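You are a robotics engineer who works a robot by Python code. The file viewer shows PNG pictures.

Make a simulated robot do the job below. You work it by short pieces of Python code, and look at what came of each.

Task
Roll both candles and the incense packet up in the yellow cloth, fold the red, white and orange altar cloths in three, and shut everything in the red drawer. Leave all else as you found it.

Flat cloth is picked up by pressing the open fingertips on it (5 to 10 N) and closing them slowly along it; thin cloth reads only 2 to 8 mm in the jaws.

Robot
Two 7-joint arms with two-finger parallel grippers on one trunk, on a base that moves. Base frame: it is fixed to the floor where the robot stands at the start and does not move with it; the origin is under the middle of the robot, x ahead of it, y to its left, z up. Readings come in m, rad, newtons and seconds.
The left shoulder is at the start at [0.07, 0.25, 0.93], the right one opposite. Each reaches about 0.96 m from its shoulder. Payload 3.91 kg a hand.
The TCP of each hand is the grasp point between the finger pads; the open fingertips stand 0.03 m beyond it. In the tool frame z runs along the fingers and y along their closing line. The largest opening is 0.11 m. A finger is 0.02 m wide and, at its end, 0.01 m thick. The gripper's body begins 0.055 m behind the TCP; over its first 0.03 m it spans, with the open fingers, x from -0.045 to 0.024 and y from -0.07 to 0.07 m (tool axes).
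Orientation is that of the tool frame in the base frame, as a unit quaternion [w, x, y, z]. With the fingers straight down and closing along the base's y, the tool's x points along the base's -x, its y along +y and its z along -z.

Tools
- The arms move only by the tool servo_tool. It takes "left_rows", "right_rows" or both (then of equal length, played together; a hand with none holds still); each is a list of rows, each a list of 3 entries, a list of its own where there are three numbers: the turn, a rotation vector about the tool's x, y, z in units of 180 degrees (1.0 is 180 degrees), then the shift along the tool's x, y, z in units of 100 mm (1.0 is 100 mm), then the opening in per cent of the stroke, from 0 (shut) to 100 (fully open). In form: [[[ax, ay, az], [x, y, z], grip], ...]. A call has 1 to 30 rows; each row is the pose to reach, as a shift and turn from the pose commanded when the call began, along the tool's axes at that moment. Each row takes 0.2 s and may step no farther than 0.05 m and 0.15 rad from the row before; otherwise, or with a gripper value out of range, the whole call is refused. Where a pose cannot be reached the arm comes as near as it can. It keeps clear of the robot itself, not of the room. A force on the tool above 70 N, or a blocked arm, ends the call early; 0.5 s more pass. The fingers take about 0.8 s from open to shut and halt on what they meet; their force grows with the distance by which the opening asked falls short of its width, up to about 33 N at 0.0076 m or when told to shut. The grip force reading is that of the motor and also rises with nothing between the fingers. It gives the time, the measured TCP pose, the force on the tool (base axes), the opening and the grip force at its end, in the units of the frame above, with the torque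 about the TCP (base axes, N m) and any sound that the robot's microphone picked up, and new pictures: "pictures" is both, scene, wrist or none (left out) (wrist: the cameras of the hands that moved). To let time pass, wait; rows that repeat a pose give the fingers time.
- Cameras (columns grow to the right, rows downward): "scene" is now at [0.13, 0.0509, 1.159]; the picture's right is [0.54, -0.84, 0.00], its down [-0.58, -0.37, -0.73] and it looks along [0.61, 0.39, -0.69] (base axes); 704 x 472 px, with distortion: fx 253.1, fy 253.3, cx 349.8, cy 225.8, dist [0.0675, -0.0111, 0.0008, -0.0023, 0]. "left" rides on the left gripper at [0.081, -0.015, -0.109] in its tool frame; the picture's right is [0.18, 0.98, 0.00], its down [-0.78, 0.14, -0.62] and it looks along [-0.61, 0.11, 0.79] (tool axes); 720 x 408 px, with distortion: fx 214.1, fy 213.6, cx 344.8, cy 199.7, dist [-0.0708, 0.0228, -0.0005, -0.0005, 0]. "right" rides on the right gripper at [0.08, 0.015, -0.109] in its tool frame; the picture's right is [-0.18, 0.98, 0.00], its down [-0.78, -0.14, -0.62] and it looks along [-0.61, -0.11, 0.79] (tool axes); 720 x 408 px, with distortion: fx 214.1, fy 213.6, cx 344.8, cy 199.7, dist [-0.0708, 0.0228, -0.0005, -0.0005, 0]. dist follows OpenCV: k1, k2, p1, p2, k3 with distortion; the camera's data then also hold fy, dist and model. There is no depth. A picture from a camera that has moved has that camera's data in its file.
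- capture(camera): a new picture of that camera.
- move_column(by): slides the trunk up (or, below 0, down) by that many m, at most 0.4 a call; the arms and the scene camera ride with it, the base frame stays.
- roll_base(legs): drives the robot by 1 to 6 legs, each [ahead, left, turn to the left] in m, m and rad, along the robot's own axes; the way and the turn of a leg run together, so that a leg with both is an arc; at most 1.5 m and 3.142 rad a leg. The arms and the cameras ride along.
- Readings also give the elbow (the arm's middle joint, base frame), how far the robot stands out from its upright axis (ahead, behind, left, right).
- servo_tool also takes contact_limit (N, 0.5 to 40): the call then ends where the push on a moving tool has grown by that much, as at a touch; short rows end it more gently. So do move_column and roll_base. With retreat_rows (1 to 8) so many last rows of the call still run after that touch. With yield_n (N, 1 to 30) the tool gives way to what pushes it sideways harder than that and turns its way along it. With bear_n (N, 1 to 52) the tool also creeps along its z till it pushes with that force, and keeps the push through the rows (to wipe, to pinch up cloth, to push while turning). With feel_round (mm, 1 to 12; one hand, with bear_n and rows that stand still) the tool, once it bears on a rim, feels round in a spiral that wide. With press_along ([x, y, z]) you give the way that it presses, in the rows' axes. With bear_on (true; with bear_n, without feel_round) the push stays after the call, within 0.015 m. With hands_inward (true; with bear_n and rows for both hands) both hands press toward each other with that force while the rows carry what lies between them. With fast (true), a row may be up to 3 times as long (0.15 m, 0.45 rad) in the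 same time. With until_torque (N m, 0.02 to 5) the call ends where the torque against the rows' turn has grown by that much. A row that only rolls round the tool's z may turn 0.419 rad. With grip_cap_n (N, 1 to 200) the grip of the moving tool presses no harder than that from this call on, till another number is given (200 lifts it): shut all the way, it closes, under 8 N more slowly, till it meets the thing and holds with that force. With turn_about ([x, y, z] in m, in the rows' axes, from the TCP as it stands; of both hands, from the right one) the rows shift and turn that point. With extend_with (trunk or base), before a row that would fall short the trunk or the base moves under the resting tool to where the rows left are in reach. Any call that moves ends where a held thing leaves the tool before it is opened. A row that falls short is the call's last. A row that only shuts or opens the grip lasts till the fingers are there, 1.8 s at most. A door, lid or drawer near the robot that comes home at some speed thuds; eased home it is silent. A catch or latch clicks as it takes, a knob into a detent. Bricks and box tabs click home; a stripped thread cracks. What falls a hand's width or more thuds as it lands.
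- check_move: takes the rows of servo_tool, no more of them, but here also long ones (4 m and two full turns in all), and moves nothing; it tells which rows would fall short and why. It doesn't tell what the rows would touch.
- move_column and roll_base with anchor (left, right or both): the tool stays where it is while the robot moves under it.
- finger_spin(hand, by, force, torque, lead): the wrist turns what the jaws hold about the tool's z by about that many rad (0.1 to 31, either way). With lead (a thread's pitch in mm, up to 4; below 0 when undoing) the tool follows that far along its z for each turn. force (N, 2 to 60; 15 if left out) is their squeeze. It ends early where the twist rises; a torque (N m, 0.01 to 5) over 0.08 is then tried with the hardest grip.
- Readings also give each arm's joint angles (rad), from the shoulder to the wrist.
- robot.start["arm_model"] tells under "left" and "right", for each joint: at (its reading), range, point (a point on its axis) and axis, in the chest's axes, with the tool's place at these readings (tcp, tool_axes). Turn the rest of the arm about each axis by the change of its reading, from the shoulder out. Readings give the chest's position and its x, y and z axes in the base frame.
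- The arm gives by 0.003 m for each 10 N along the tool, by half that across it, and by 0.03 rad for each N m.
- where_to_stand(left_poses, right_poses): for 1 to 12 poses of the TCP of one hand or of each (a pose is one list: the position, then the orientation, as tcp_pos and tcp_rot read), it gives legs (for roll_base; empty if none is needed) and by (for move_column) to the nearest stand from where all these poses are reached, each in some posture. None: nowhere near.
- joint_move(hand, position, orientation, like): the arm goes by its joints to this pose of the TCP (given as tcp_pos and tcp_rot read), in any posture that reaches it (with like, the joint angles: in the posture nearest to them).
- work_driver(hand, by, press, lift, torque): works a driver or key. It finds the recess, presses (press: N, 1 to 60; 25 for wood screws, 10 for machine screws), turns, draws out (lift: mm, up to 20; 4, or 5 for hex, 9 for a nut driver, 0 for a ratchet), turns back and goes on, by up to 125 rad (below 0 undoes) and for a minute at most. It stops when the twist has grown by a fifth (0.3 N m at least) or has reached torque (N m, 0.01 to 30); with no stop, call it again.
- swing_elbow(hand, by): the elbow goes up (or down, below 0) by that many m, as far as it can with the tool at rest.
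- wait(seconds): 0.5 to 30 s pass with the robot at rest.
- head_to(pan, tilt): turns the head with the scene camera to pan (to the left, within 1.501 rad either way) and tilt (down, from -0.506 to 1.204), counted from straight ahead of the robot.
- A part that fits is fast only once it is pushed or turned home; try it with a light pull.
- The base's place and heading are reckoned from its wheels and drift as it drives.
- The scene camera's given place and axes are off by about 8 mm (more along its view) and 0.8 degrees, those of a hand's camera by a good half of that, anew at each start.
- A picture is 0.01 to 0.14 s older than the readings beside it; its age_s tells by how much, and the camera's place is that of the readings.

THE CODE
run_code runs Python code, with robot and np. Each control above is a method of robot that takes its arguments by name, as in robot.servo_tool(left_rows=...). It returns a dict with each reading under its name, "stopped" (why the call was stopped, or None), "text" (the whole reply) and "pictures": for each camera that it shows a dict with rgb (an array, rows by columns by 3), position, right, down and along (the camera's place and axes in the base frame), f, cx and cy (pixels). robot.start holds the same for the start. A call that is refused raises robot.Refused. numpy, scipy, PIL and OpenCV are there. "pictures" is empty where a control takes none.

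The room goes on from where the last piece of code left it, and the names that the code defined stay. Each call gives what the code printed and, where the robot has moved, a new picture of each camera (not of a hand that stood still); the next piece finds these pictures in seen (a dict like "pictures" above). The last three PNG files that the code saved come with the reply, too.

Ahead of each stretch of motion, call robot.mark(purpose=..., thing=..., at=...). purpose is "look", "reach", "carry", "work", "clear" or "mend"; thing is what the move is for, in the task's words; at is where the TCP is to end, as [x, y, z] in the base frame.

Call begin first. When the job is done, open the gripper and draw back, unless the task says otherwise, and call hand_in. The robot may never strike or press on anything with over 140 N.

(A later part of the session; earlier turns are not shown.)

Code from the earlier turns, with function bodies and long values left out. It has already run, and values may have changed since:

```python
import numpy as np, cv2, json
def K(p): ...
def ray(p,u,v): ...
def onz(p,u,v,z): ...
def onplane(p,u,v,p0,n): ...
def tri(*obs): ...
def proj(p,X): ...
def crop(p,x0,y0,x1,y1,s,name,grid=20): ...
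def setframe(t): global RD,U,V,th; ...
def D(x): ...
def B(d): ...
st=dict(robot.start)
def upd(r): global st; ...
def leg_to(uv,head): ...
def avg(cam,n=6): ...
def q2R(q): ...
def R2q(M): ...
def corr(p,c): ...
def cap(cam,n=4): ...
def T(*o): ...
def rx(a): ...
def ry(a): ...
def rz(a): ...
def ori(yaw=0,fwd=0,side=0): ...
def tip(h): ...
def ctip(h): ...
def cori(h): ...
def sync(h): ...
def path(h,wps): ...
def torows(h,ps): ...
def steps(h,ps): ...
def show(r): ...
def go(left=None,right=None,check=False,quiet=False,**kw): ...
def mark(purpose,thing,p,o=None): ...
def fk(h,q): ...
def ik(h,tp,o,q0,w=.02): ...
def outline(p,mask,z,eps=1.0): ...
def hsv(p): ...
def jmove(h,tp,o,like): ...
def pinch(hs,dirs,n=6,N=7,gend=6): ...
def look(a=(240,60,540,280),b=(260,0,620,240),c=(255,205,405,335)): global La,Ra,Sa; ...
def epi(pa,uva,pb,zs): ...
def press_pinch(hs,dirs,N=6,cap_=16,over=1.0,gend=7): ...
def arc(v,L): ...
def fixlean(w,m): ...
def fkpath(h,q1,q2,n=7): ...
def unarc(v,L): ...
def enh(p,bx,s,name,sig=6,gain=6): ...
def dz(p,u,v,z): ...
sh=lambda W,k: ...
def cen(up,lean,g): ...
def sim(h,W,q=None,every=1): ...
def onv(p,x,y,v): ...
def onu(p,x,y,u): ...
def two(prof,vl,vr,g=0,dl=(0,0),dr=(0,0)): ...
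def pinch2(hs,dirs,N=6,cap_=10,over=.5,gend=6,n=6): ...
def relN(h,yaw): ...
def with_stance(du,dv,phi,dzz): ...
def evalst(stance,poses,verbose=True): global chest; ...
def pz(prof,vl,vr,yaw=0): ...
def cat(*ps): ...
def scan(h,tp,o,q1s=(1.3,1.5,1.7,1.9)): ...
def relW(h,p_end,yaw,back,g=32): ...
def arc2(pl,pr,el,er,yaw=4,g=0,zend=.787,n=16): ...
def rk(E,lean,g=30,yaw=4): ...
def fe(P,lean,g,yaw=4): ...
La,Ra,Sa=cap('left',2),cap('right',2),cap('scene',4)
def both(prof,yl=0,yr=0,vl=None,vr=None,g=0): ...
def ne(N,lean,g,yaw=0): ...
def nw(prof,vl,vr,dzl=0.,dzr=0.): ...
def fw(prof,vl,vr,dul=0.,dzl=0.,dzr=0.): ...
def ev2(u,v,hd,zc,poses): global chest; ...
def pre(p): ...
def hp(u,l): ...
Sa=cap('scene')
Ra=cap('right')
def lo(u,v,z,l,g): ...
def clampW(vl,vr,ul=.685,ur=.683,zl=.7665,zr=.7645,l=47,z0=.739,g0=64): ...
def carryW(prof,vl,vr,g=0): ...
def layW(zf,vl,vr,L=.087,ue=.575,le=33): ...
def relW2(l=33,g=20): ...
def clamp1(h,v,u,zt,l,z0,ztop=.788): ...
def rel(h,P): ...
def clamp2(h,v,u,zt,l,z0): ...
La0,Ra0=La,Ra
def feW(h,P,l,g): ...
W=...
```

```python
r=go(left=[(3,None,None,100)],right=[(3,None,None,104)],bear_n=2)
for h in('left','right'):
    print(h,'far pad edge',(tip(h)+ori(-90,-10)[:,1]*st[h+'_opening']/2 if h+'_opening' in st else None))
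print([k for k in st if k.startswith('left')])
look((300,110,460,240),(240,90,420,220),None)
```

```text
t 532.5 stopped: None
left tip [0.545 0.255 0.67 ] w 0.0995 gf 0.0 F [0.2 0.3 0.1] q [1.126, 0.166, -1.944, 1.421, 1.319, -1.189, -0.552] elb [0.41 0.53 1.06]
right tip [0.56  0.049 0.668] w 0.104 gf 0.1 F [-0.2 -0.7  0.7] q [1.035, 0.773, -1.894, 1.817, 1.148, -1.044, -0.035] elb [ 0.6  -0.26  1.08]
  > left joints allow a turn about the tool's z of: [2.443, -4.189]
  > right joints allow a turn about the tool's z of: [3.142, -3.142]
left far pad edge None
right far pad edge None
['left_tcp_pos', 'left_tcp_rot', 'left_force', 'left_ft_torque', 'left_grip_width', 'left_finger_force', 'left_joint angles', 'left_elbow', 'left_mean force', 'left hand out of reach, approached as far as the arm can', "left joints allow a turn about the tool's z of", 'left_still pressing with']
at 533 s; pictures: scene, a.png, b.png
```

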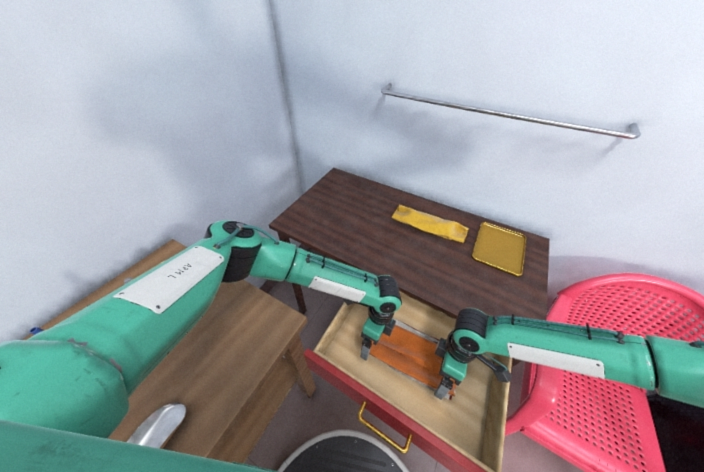

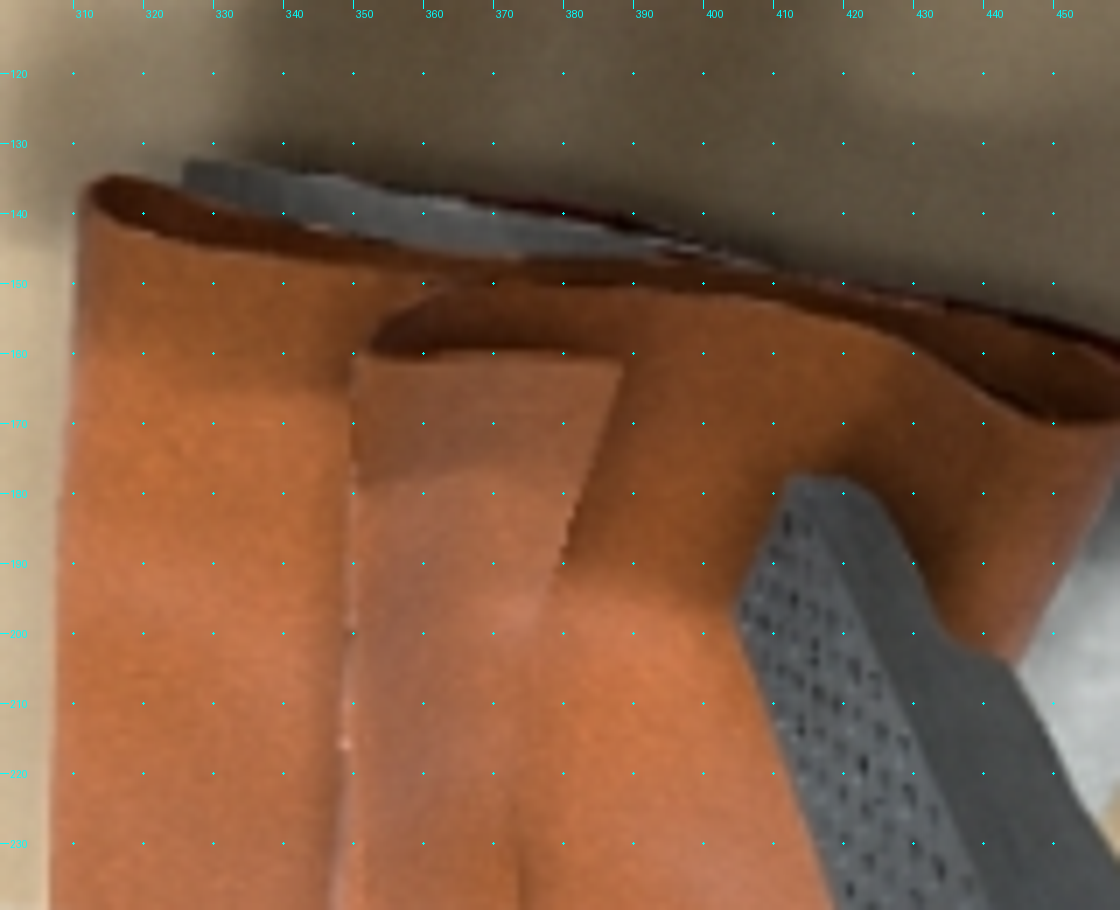

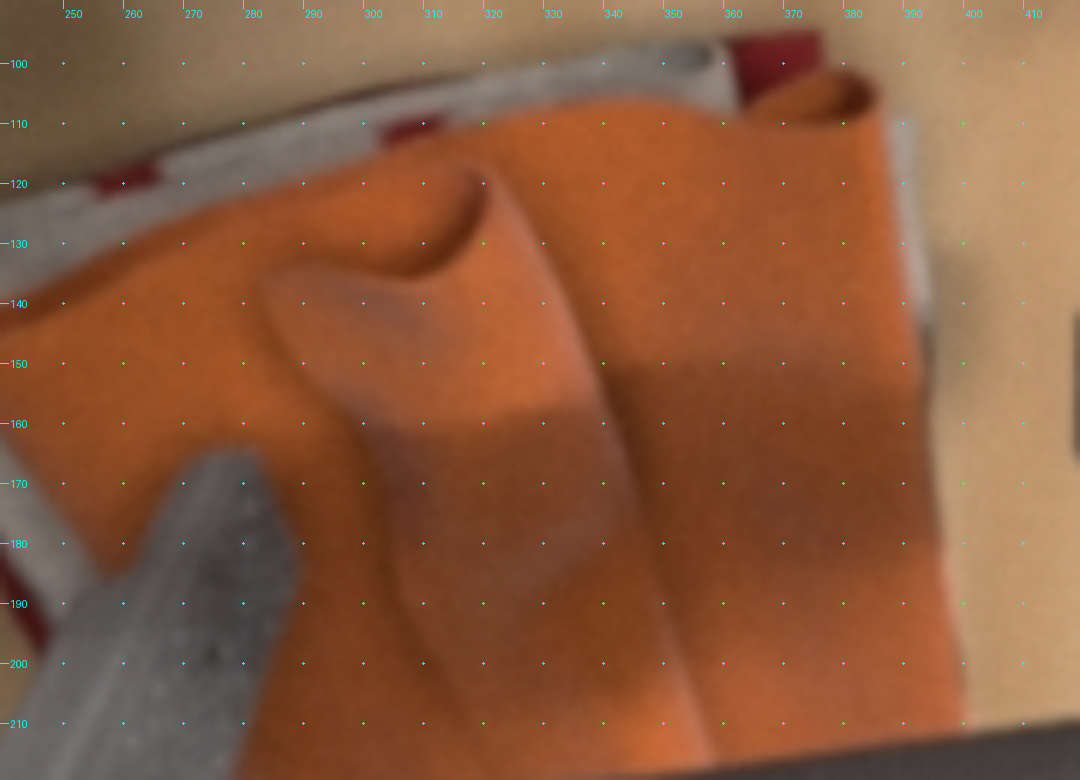

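```python
L1,R1=La,Ra
r=go(left=[(3,)+feW('left',[.592,.255,.653],-10,100)],right=[(3,)+feW('right',[.609,.05,.651],-10,104)],contact_limit=3)
for h in('left','right'): print(h,tip(h)+ori(-90,-10)[:,1]*st[h+'_grip_width']/2)
look((300,110,480,240),(220,90,420,220),None)
```

```text
t 533.6 stopped: None
left tip [0.542 0.254 0.662] w 0.0995 gf 0.0 F [0.2 0.2 0.3] q [1.112, 0.166, -1.948, 1.412, 1.309, -1.173, -0.555] elb [0.41 0.53 1.06]
right tip [0.558 0.05  0.659] w 0.104 gf 0.1 F [ 0.  -0.5  0.1] q [1.021, 0.764, -1.895, 1.799, 1.14, -1.031, -0.037] elb [ 0.6  -0.26  1.08]
  > left joints allow a turn about the tool's z of: [2.443, -4.189]
  > right joints allow a turn about the tool's z of: [4.189, -3.142]
left [0.591 0.254 0.653]
right [0.61 0.05 0.65]
at 534 s; pictures: scene, right, left, a.png, b.png
```

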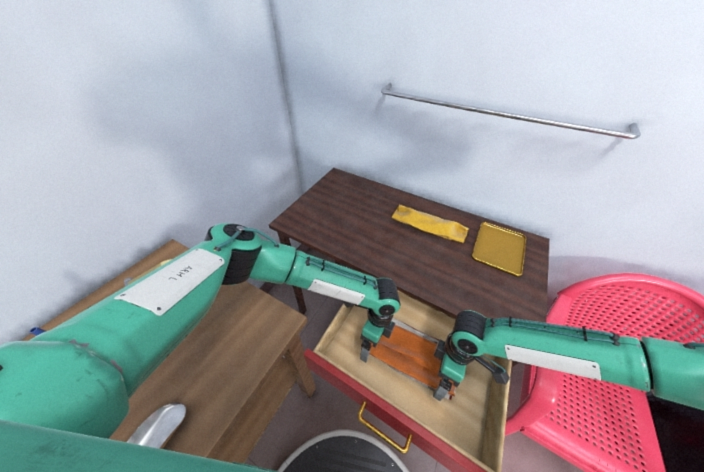

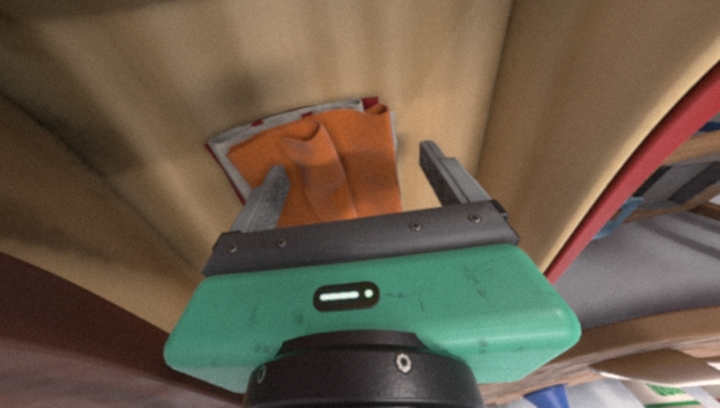

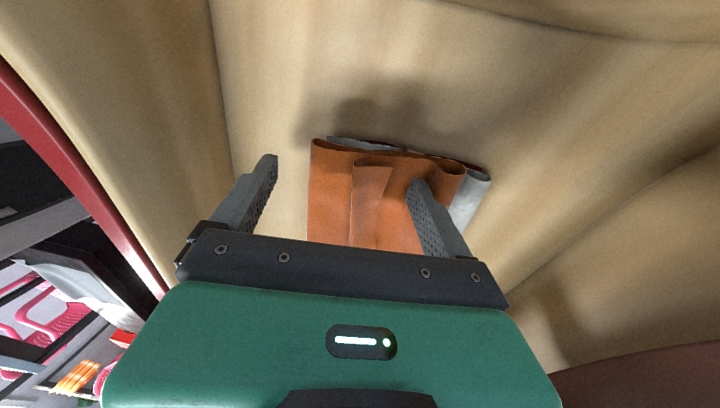

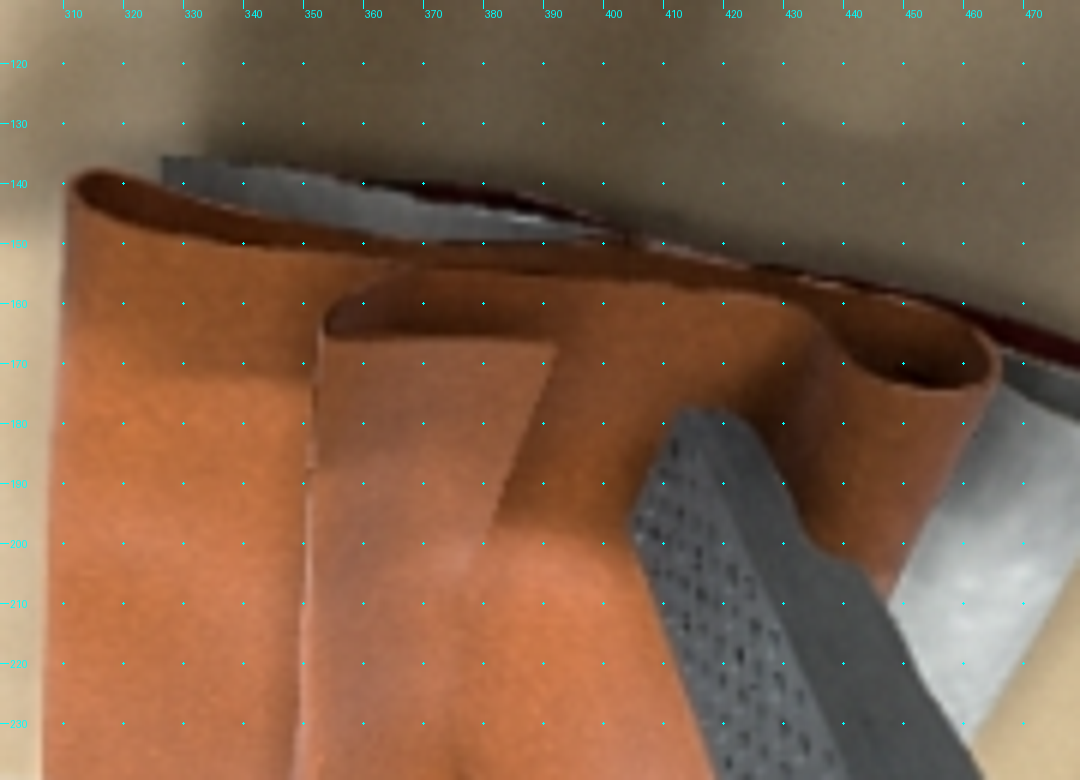

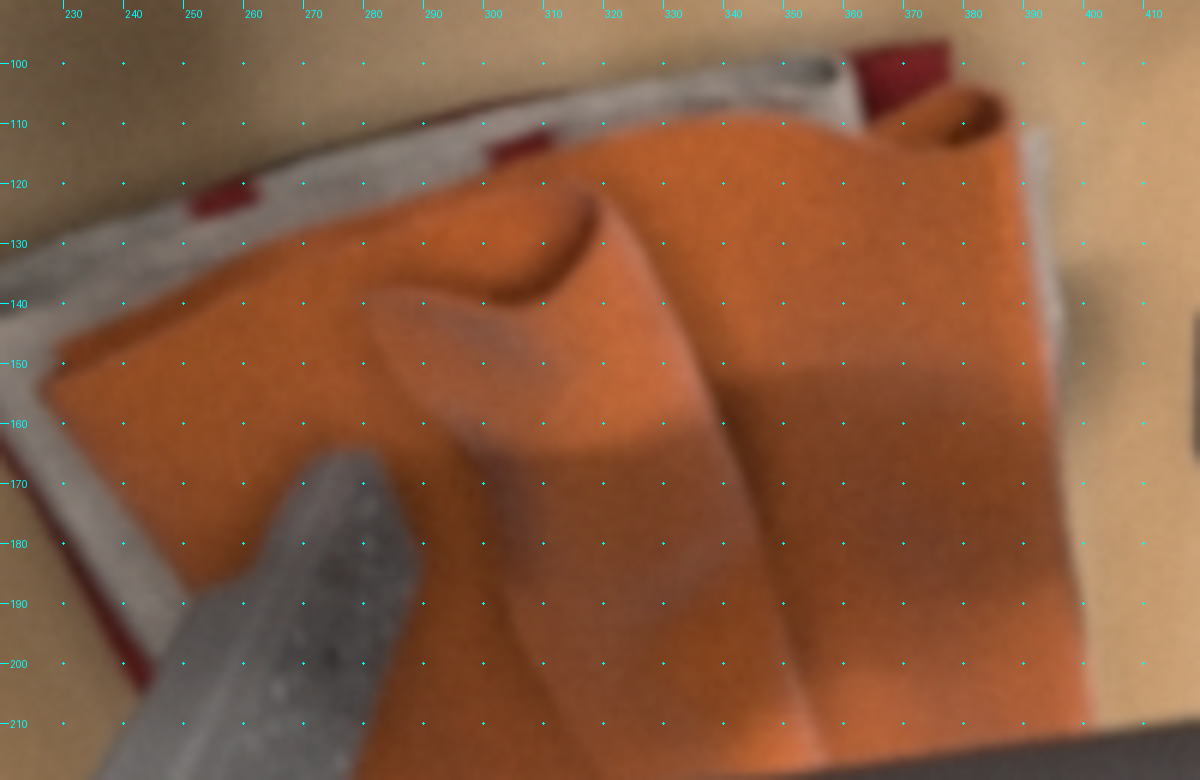

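```python
r=go(left=[(4,)+feW('left',[.572,.255,.6535],-10,82),(7,)+feW('left',[.554,.255,.656],-10,66)],
     right=[(4,)+feW('right',[.588,.05,.650],-10,86),(7,)+feW('right',[.567,.05,.653],-10,68)])
look((270,110,470,240),(230,90,430,220),(340,280,500,400))
```

```text
t 535.5 stopped: None
left tip [0.521 0.254 0.662] w 0.0659 gf 0.0 F [0.4 0.4 0.3] q [1.105, 0.192, -1.958, 1.477, 1.279, -1.175, -0.506] elb [0.4  0.54 1.06]
right tip [0.534 0.05  0.658] w 0.0677 gf 0.0 F [ 0.1 -0.7  0.3] q [0.995, 0.768, -1.901, 1.848, 1.08, -1.031, 0.026] elb [ 0.59 -0.27  1.07]
  > left joints allow a turn about the tool's z of: [2.443, -4.363]
  > right joints allow a turn about the tool's z of: [3.142, -3.316]
at 535 s; pictures: scene, right, left, a.png, b.png, c.png
```

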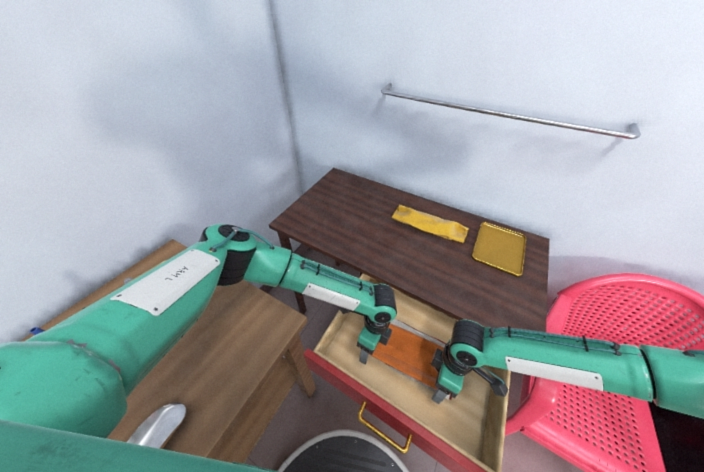

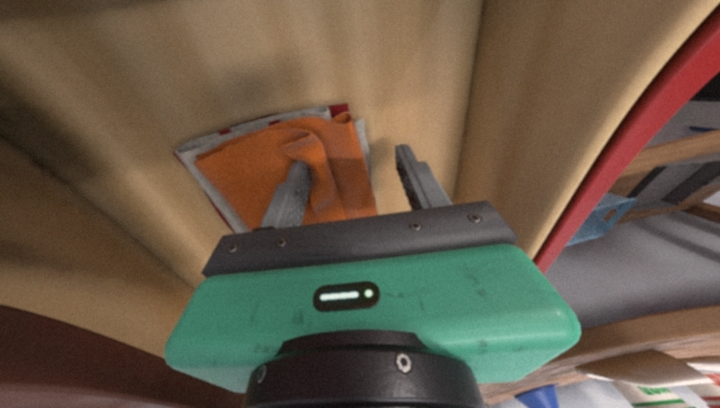

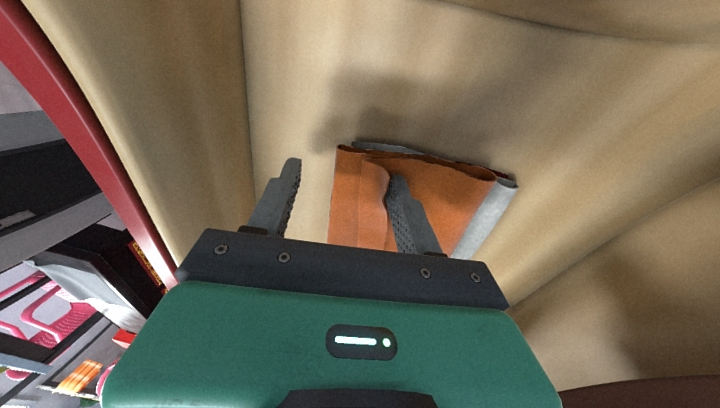

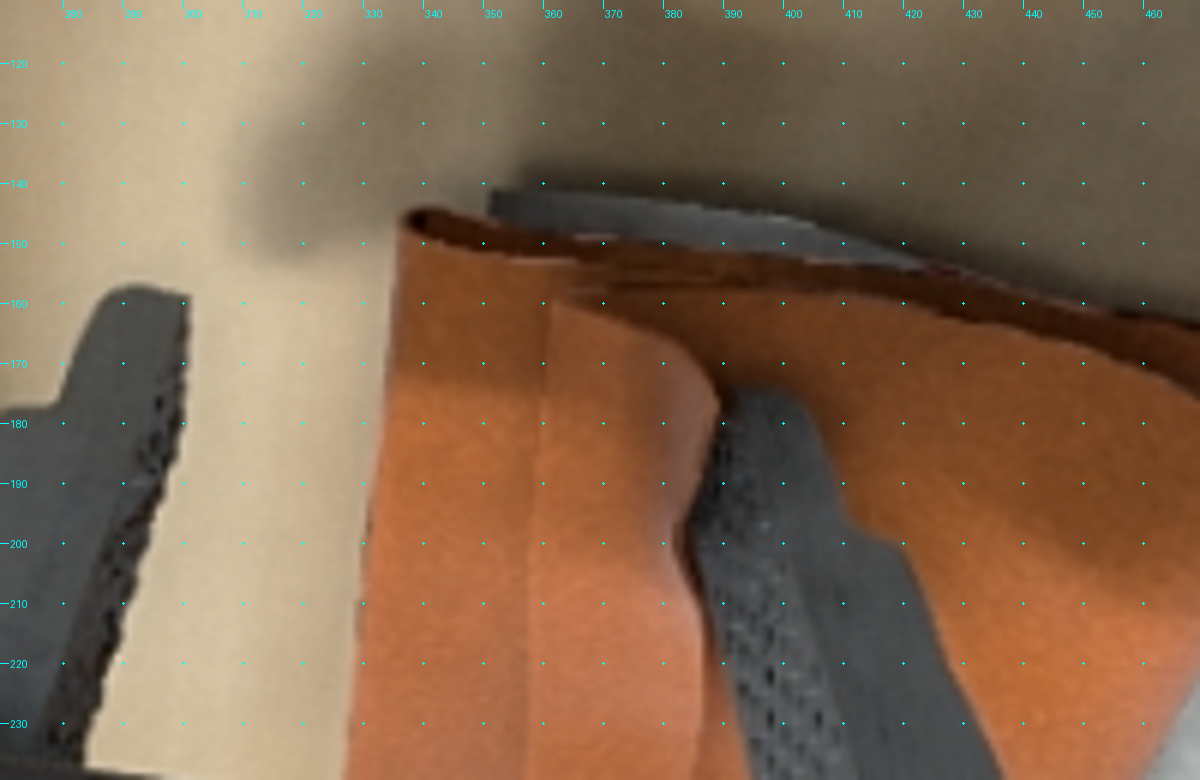

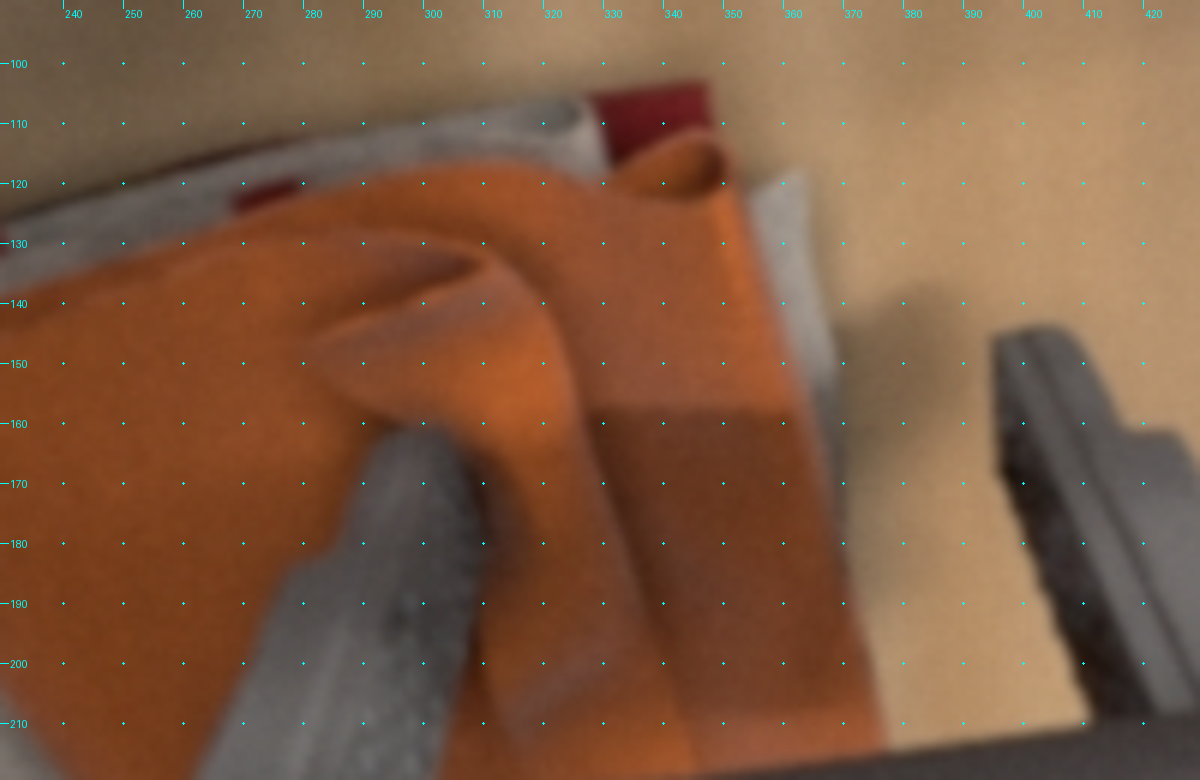

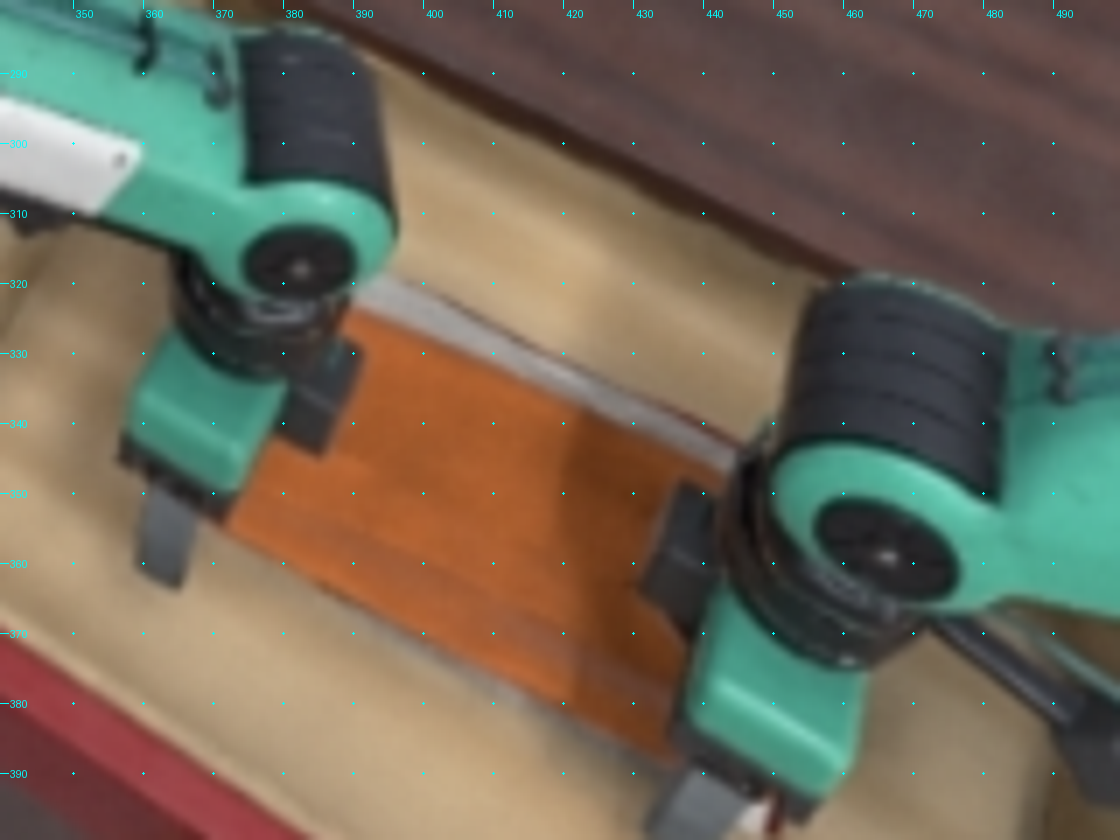

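```python
r=go(left=[(3,)+feW('left',[.536,.255,.659],-10,52),(6,)+feW('left',[.519,.255,.664],-9,40),(9,)+feW('left',[.503,.255,.672],-8,30)],
     right=[(3,)+feW('right',[.548,.05,.659],-10,54),(6,)+feW('right',[.529,.05,.668],-9,42),(9,)+feW('right',[.510,.05,.677],-8,32)])
look((290,110,540,260),(150,90,420,230),(340,280,500,410))
```

```text
t 537.7 stopped: None
left tip [0.488 0.255 0.674] w 0.0296 gf 0.1 F [0.2 0.4 0.1] q [1.114, 0.246, -1.981, 1.63, 1.187, -1.178, -0.38] elb [0.4  0.56 1.06]
right tip [0.494 0.05  0.679] w 0.0318 gf 0.1 F [ 0.  -0.3 -0.1] q [0.974, 0.785, -1.908, 1.993, 0.951, -1.1, 0.185] elb [ 0.59 -0.27  1.07]
  > left joints allow a turn about the tool's z of: [2.618, -4.363]
  > right joints allow a turn about the tool's z of: [4.189, -3.491]
at 538 s; pictures: scene, right, left, a.png, b.png, c.png
```

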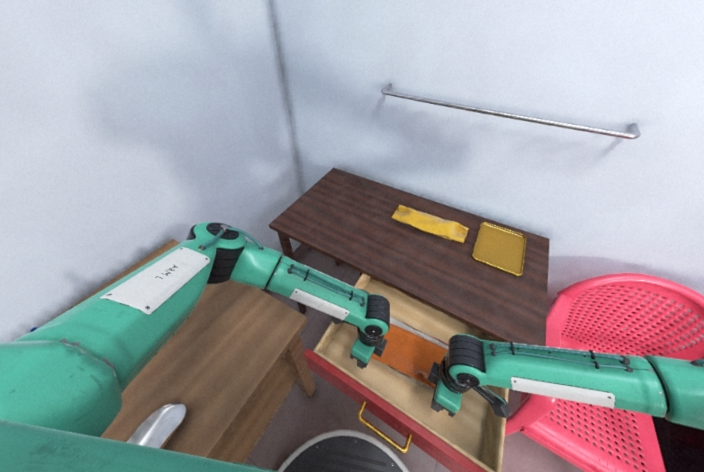

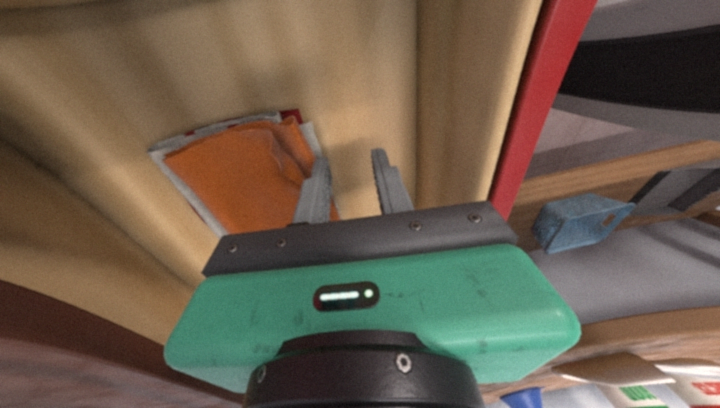

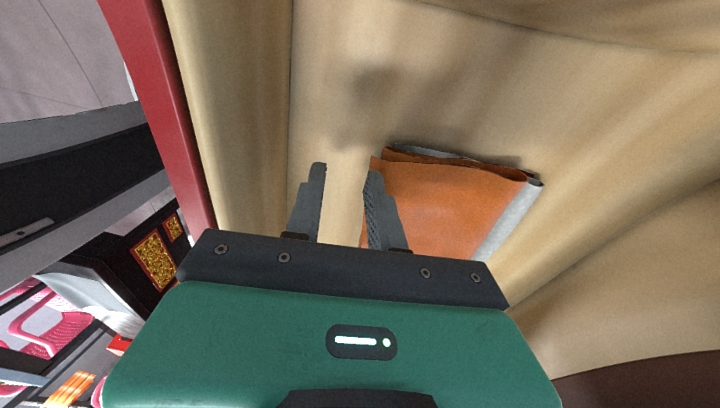

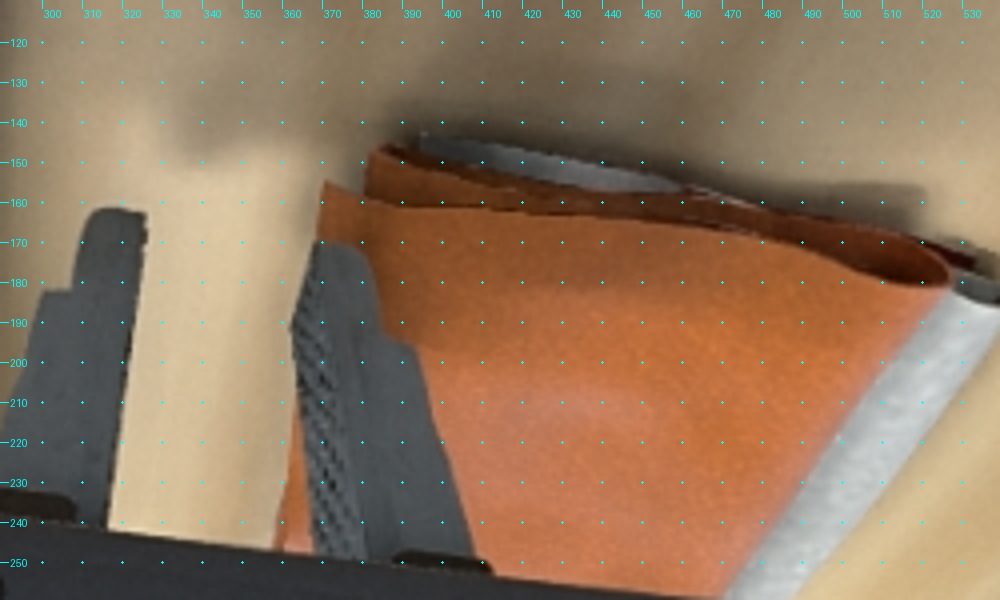

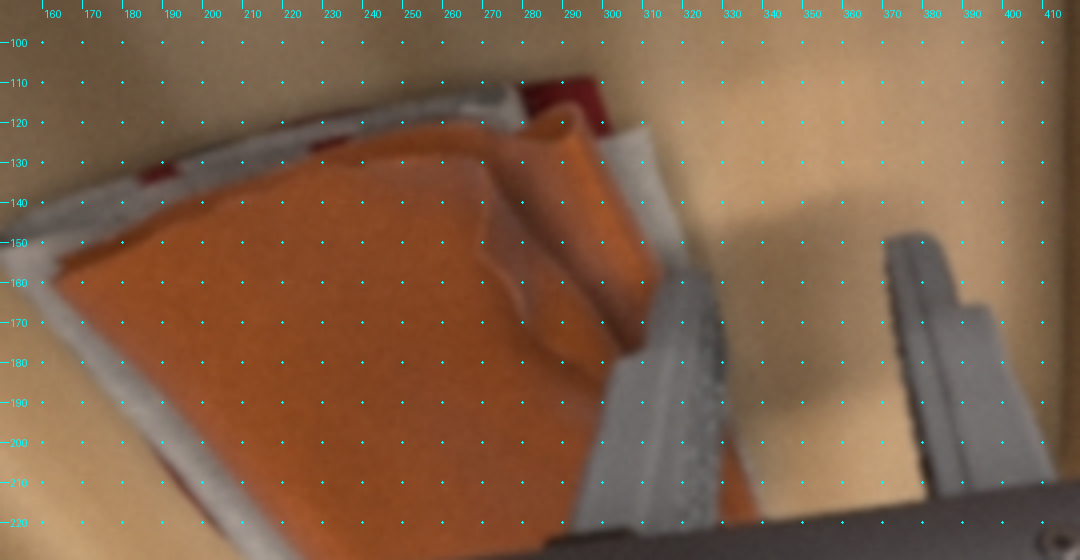

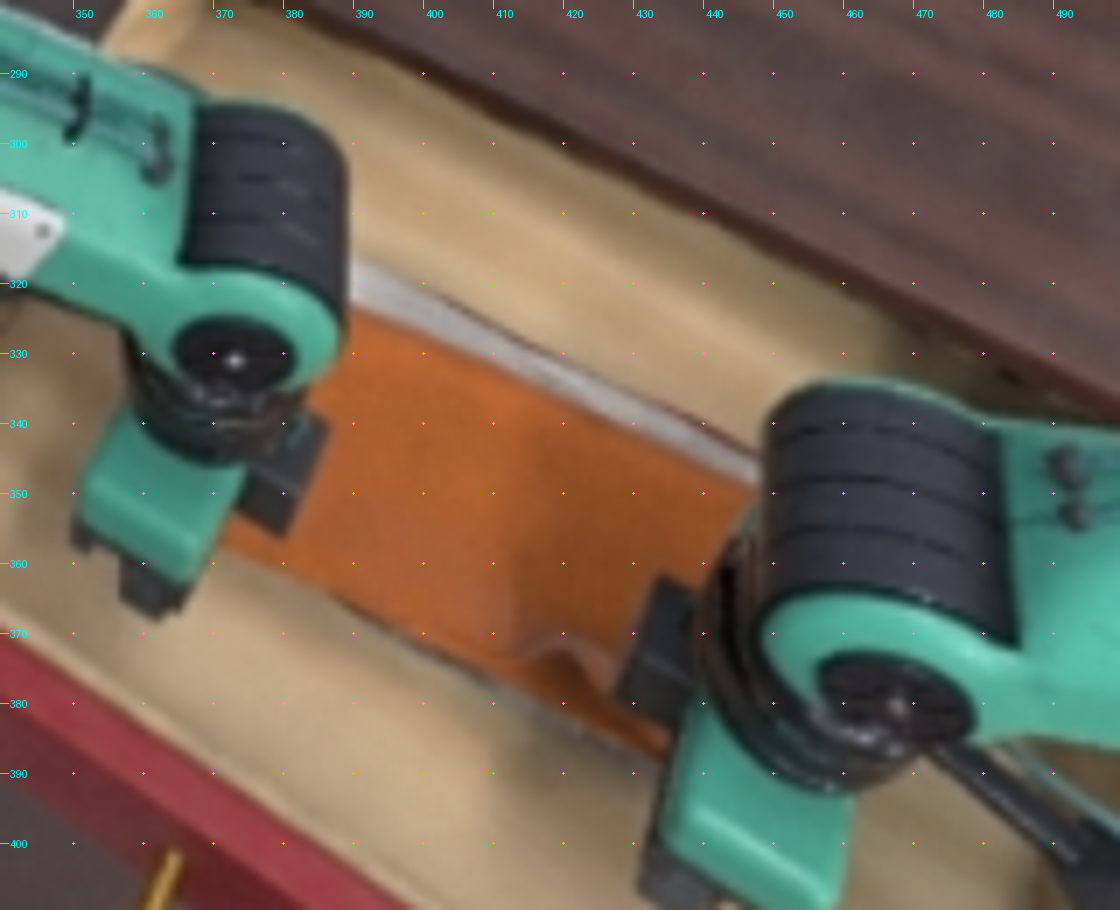

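```python
crop(Ra,230,100,350,230,9,'a.png',10)
enh(Ra,(230,100,350,230),9,'b.png',sig=6,gain=5)
for z in (.655,.665,.675): print(z,[dz(Ra,*p,z) for p in((270,131),(269,153),(280,168),(285,178),(300,188),(303,175),(293,118),(163,160))])
print([dz(Sa,*p,.665) for p in((412,372),(419,370),(426,377))])
```

```text
0.655 [array([0.549, 0.022, 0.655]), array([0.557, 0.039, 0.655]), array([0.554, 0.055, 0.655]), array([0.553, 0.066, 0.655]), array([0.543, 0.08 , 0.655]), array([0.536, 0.067, 0.655]), array([0.529, 0.016, 0.655]), array([0.642, 0.022, 0.655])]
0.665 [array([0.547, 0.019, 0.665]), array([0.554, 0.035, 0.665]), array([0.551, 0.05 , 0.665]), array([0.55 , 0.06 , 0.665]), array([0.541, 0.074, 0.665]), array([0.535, 0.062, 0.665]), array([0.527, 0.014, 0.665]), array([0.634, 0.02 , 0.665])]
0.675 [array([0.544, 0.016, 0.675]), array([0.551, 0.032, 0.675]), array([0.548, 0.045, 0.675]), array([0.547, 0.055, 0.675]), array([0.539, 0.068, 0.675]), array([0.533, 0.056, 0.675]), array([0.526, 0.011, 0.675]), array([0.626, 0.017, 0.675])]
[array([0.525, 0.122, 0.665]), array([0.54 , 0.107, 0.665]), array([0.534, 0.085, 0.665])]
at 538 s; pictures: a.png, b.png
```

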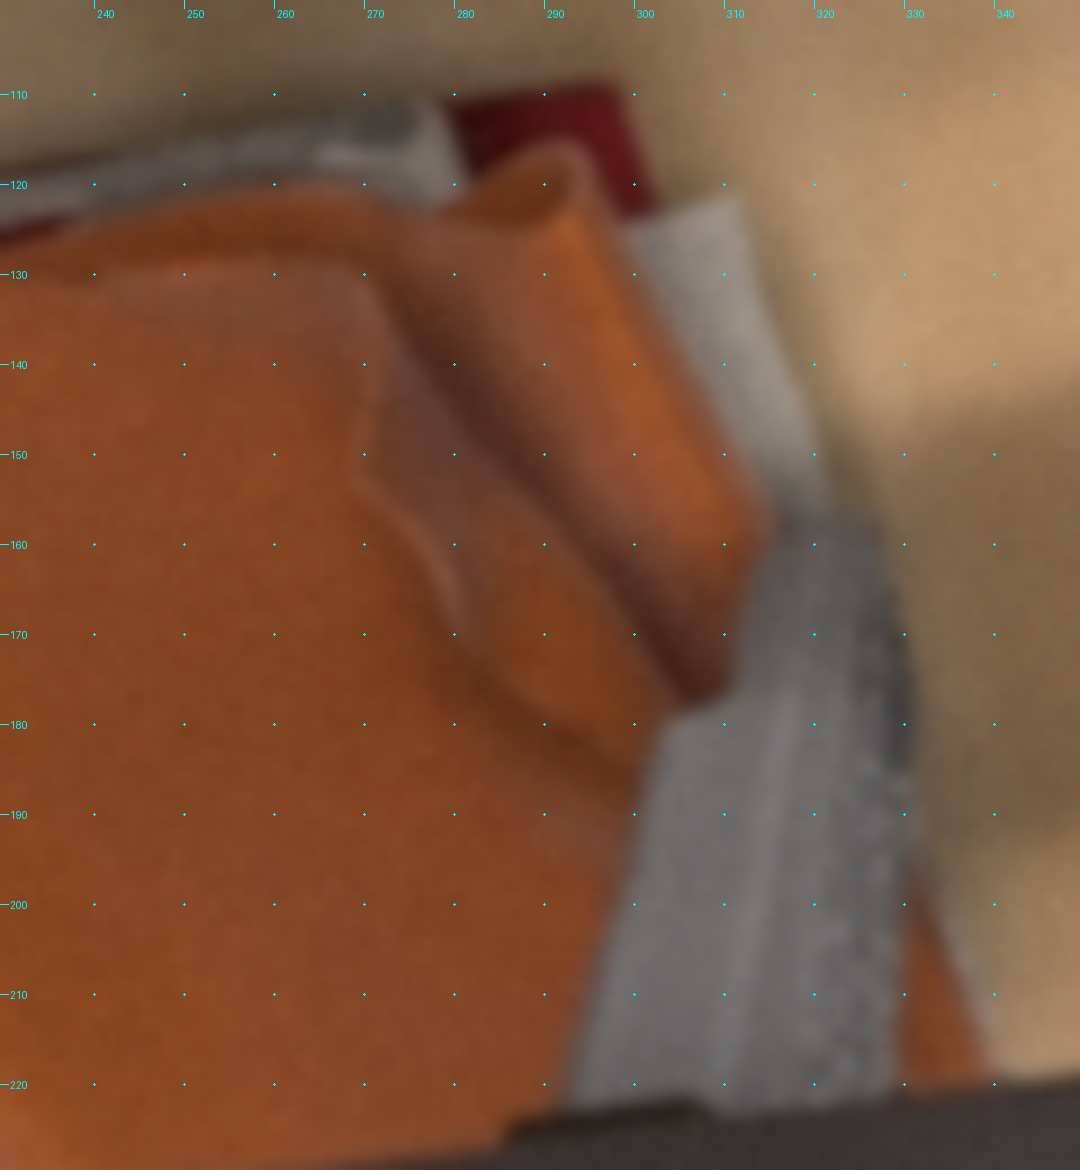

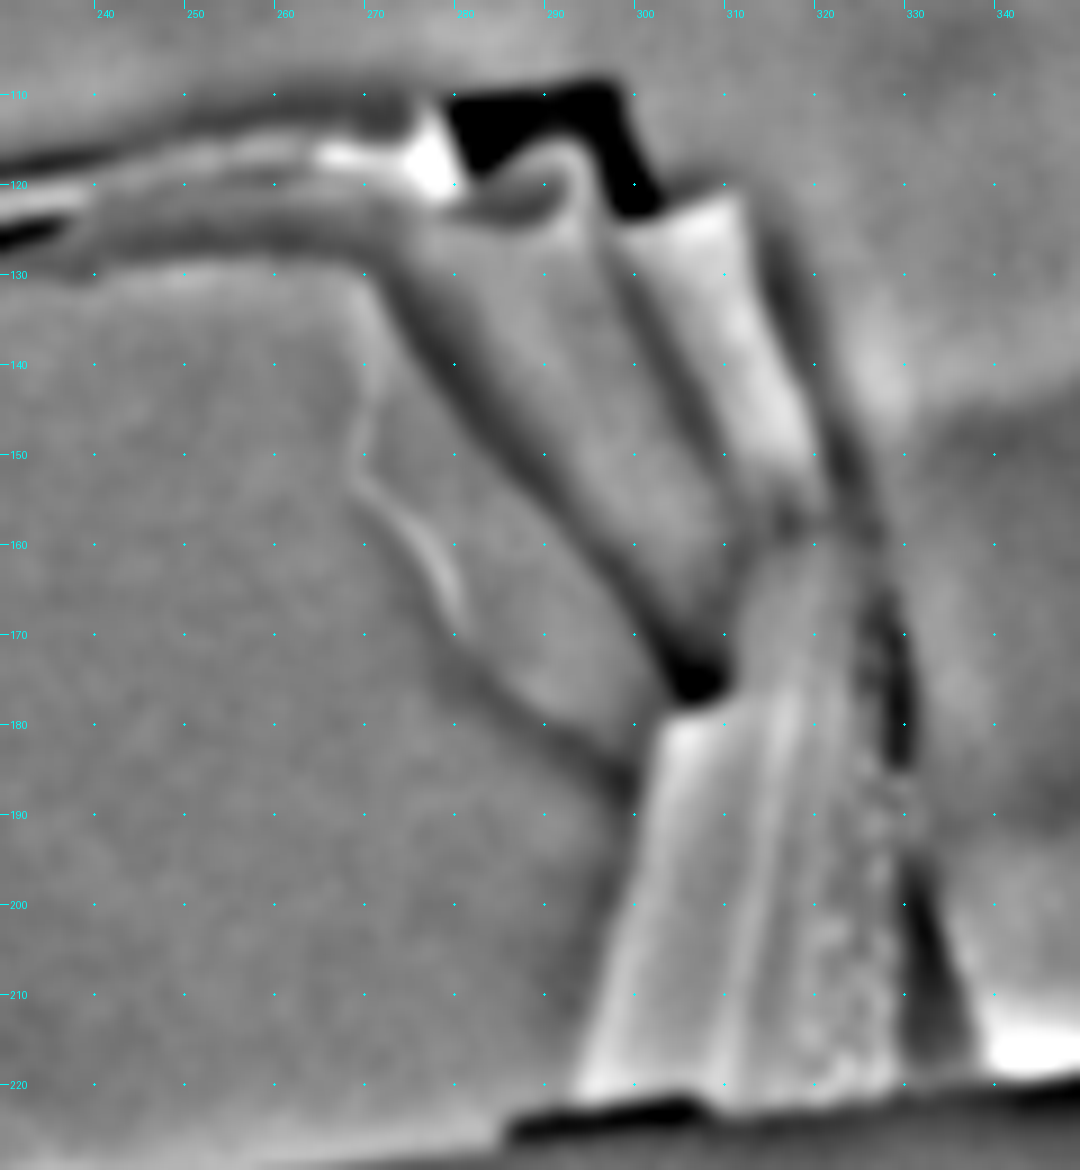

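```python
r=go(left=[(6,[.515,.27,.75],ori(-90,-2),42),(12,[.56,.30,.81],ori(-90,4),42)],
     right=[(2,)+feW('right',[.512,.052,.703],-8,40),(5,)+feW('right',[.566,.056,.700],-8,64),(8,)+feW('right',[.570,.056,.657],-8,70),(12,)+feW('right',[.543,.056,.659],-8,50),(15,)+feW('right',[.524,.056,.663],-8,38),(18,)+feW('right',[.505,.056,.665],-8,28)])
look(None,(150,90,420,230),(340,280,500,410))
```

```text
t 541.6 stopped: None
left tip [0.56 0.3  0.81] w 0.0414 gf 0.1 F [ 0.4 -0.3  0.2] q [1.351, 0.386, -1.888, 1.848, 1.178, -1.227, -0.354] elb [0.39 0.62 1.15]
right tip [0.491 0.057 0.667] w 0.0278 gf 0.1 F [ 0.2 -0.8  0.2] q [0.967, 0.752, -1.923, 1.962, 0.939, -1.086, 0.201] elb [ 0.59 -0.26  1.06]
  > left joints allow a turn about the tool's z of: [2.793, -4.189]
  > right joints allow a turn about the tool's z of: [4.189, -3.491]
at 542 s; pictures: scene, right, left, b.png, c.png
```

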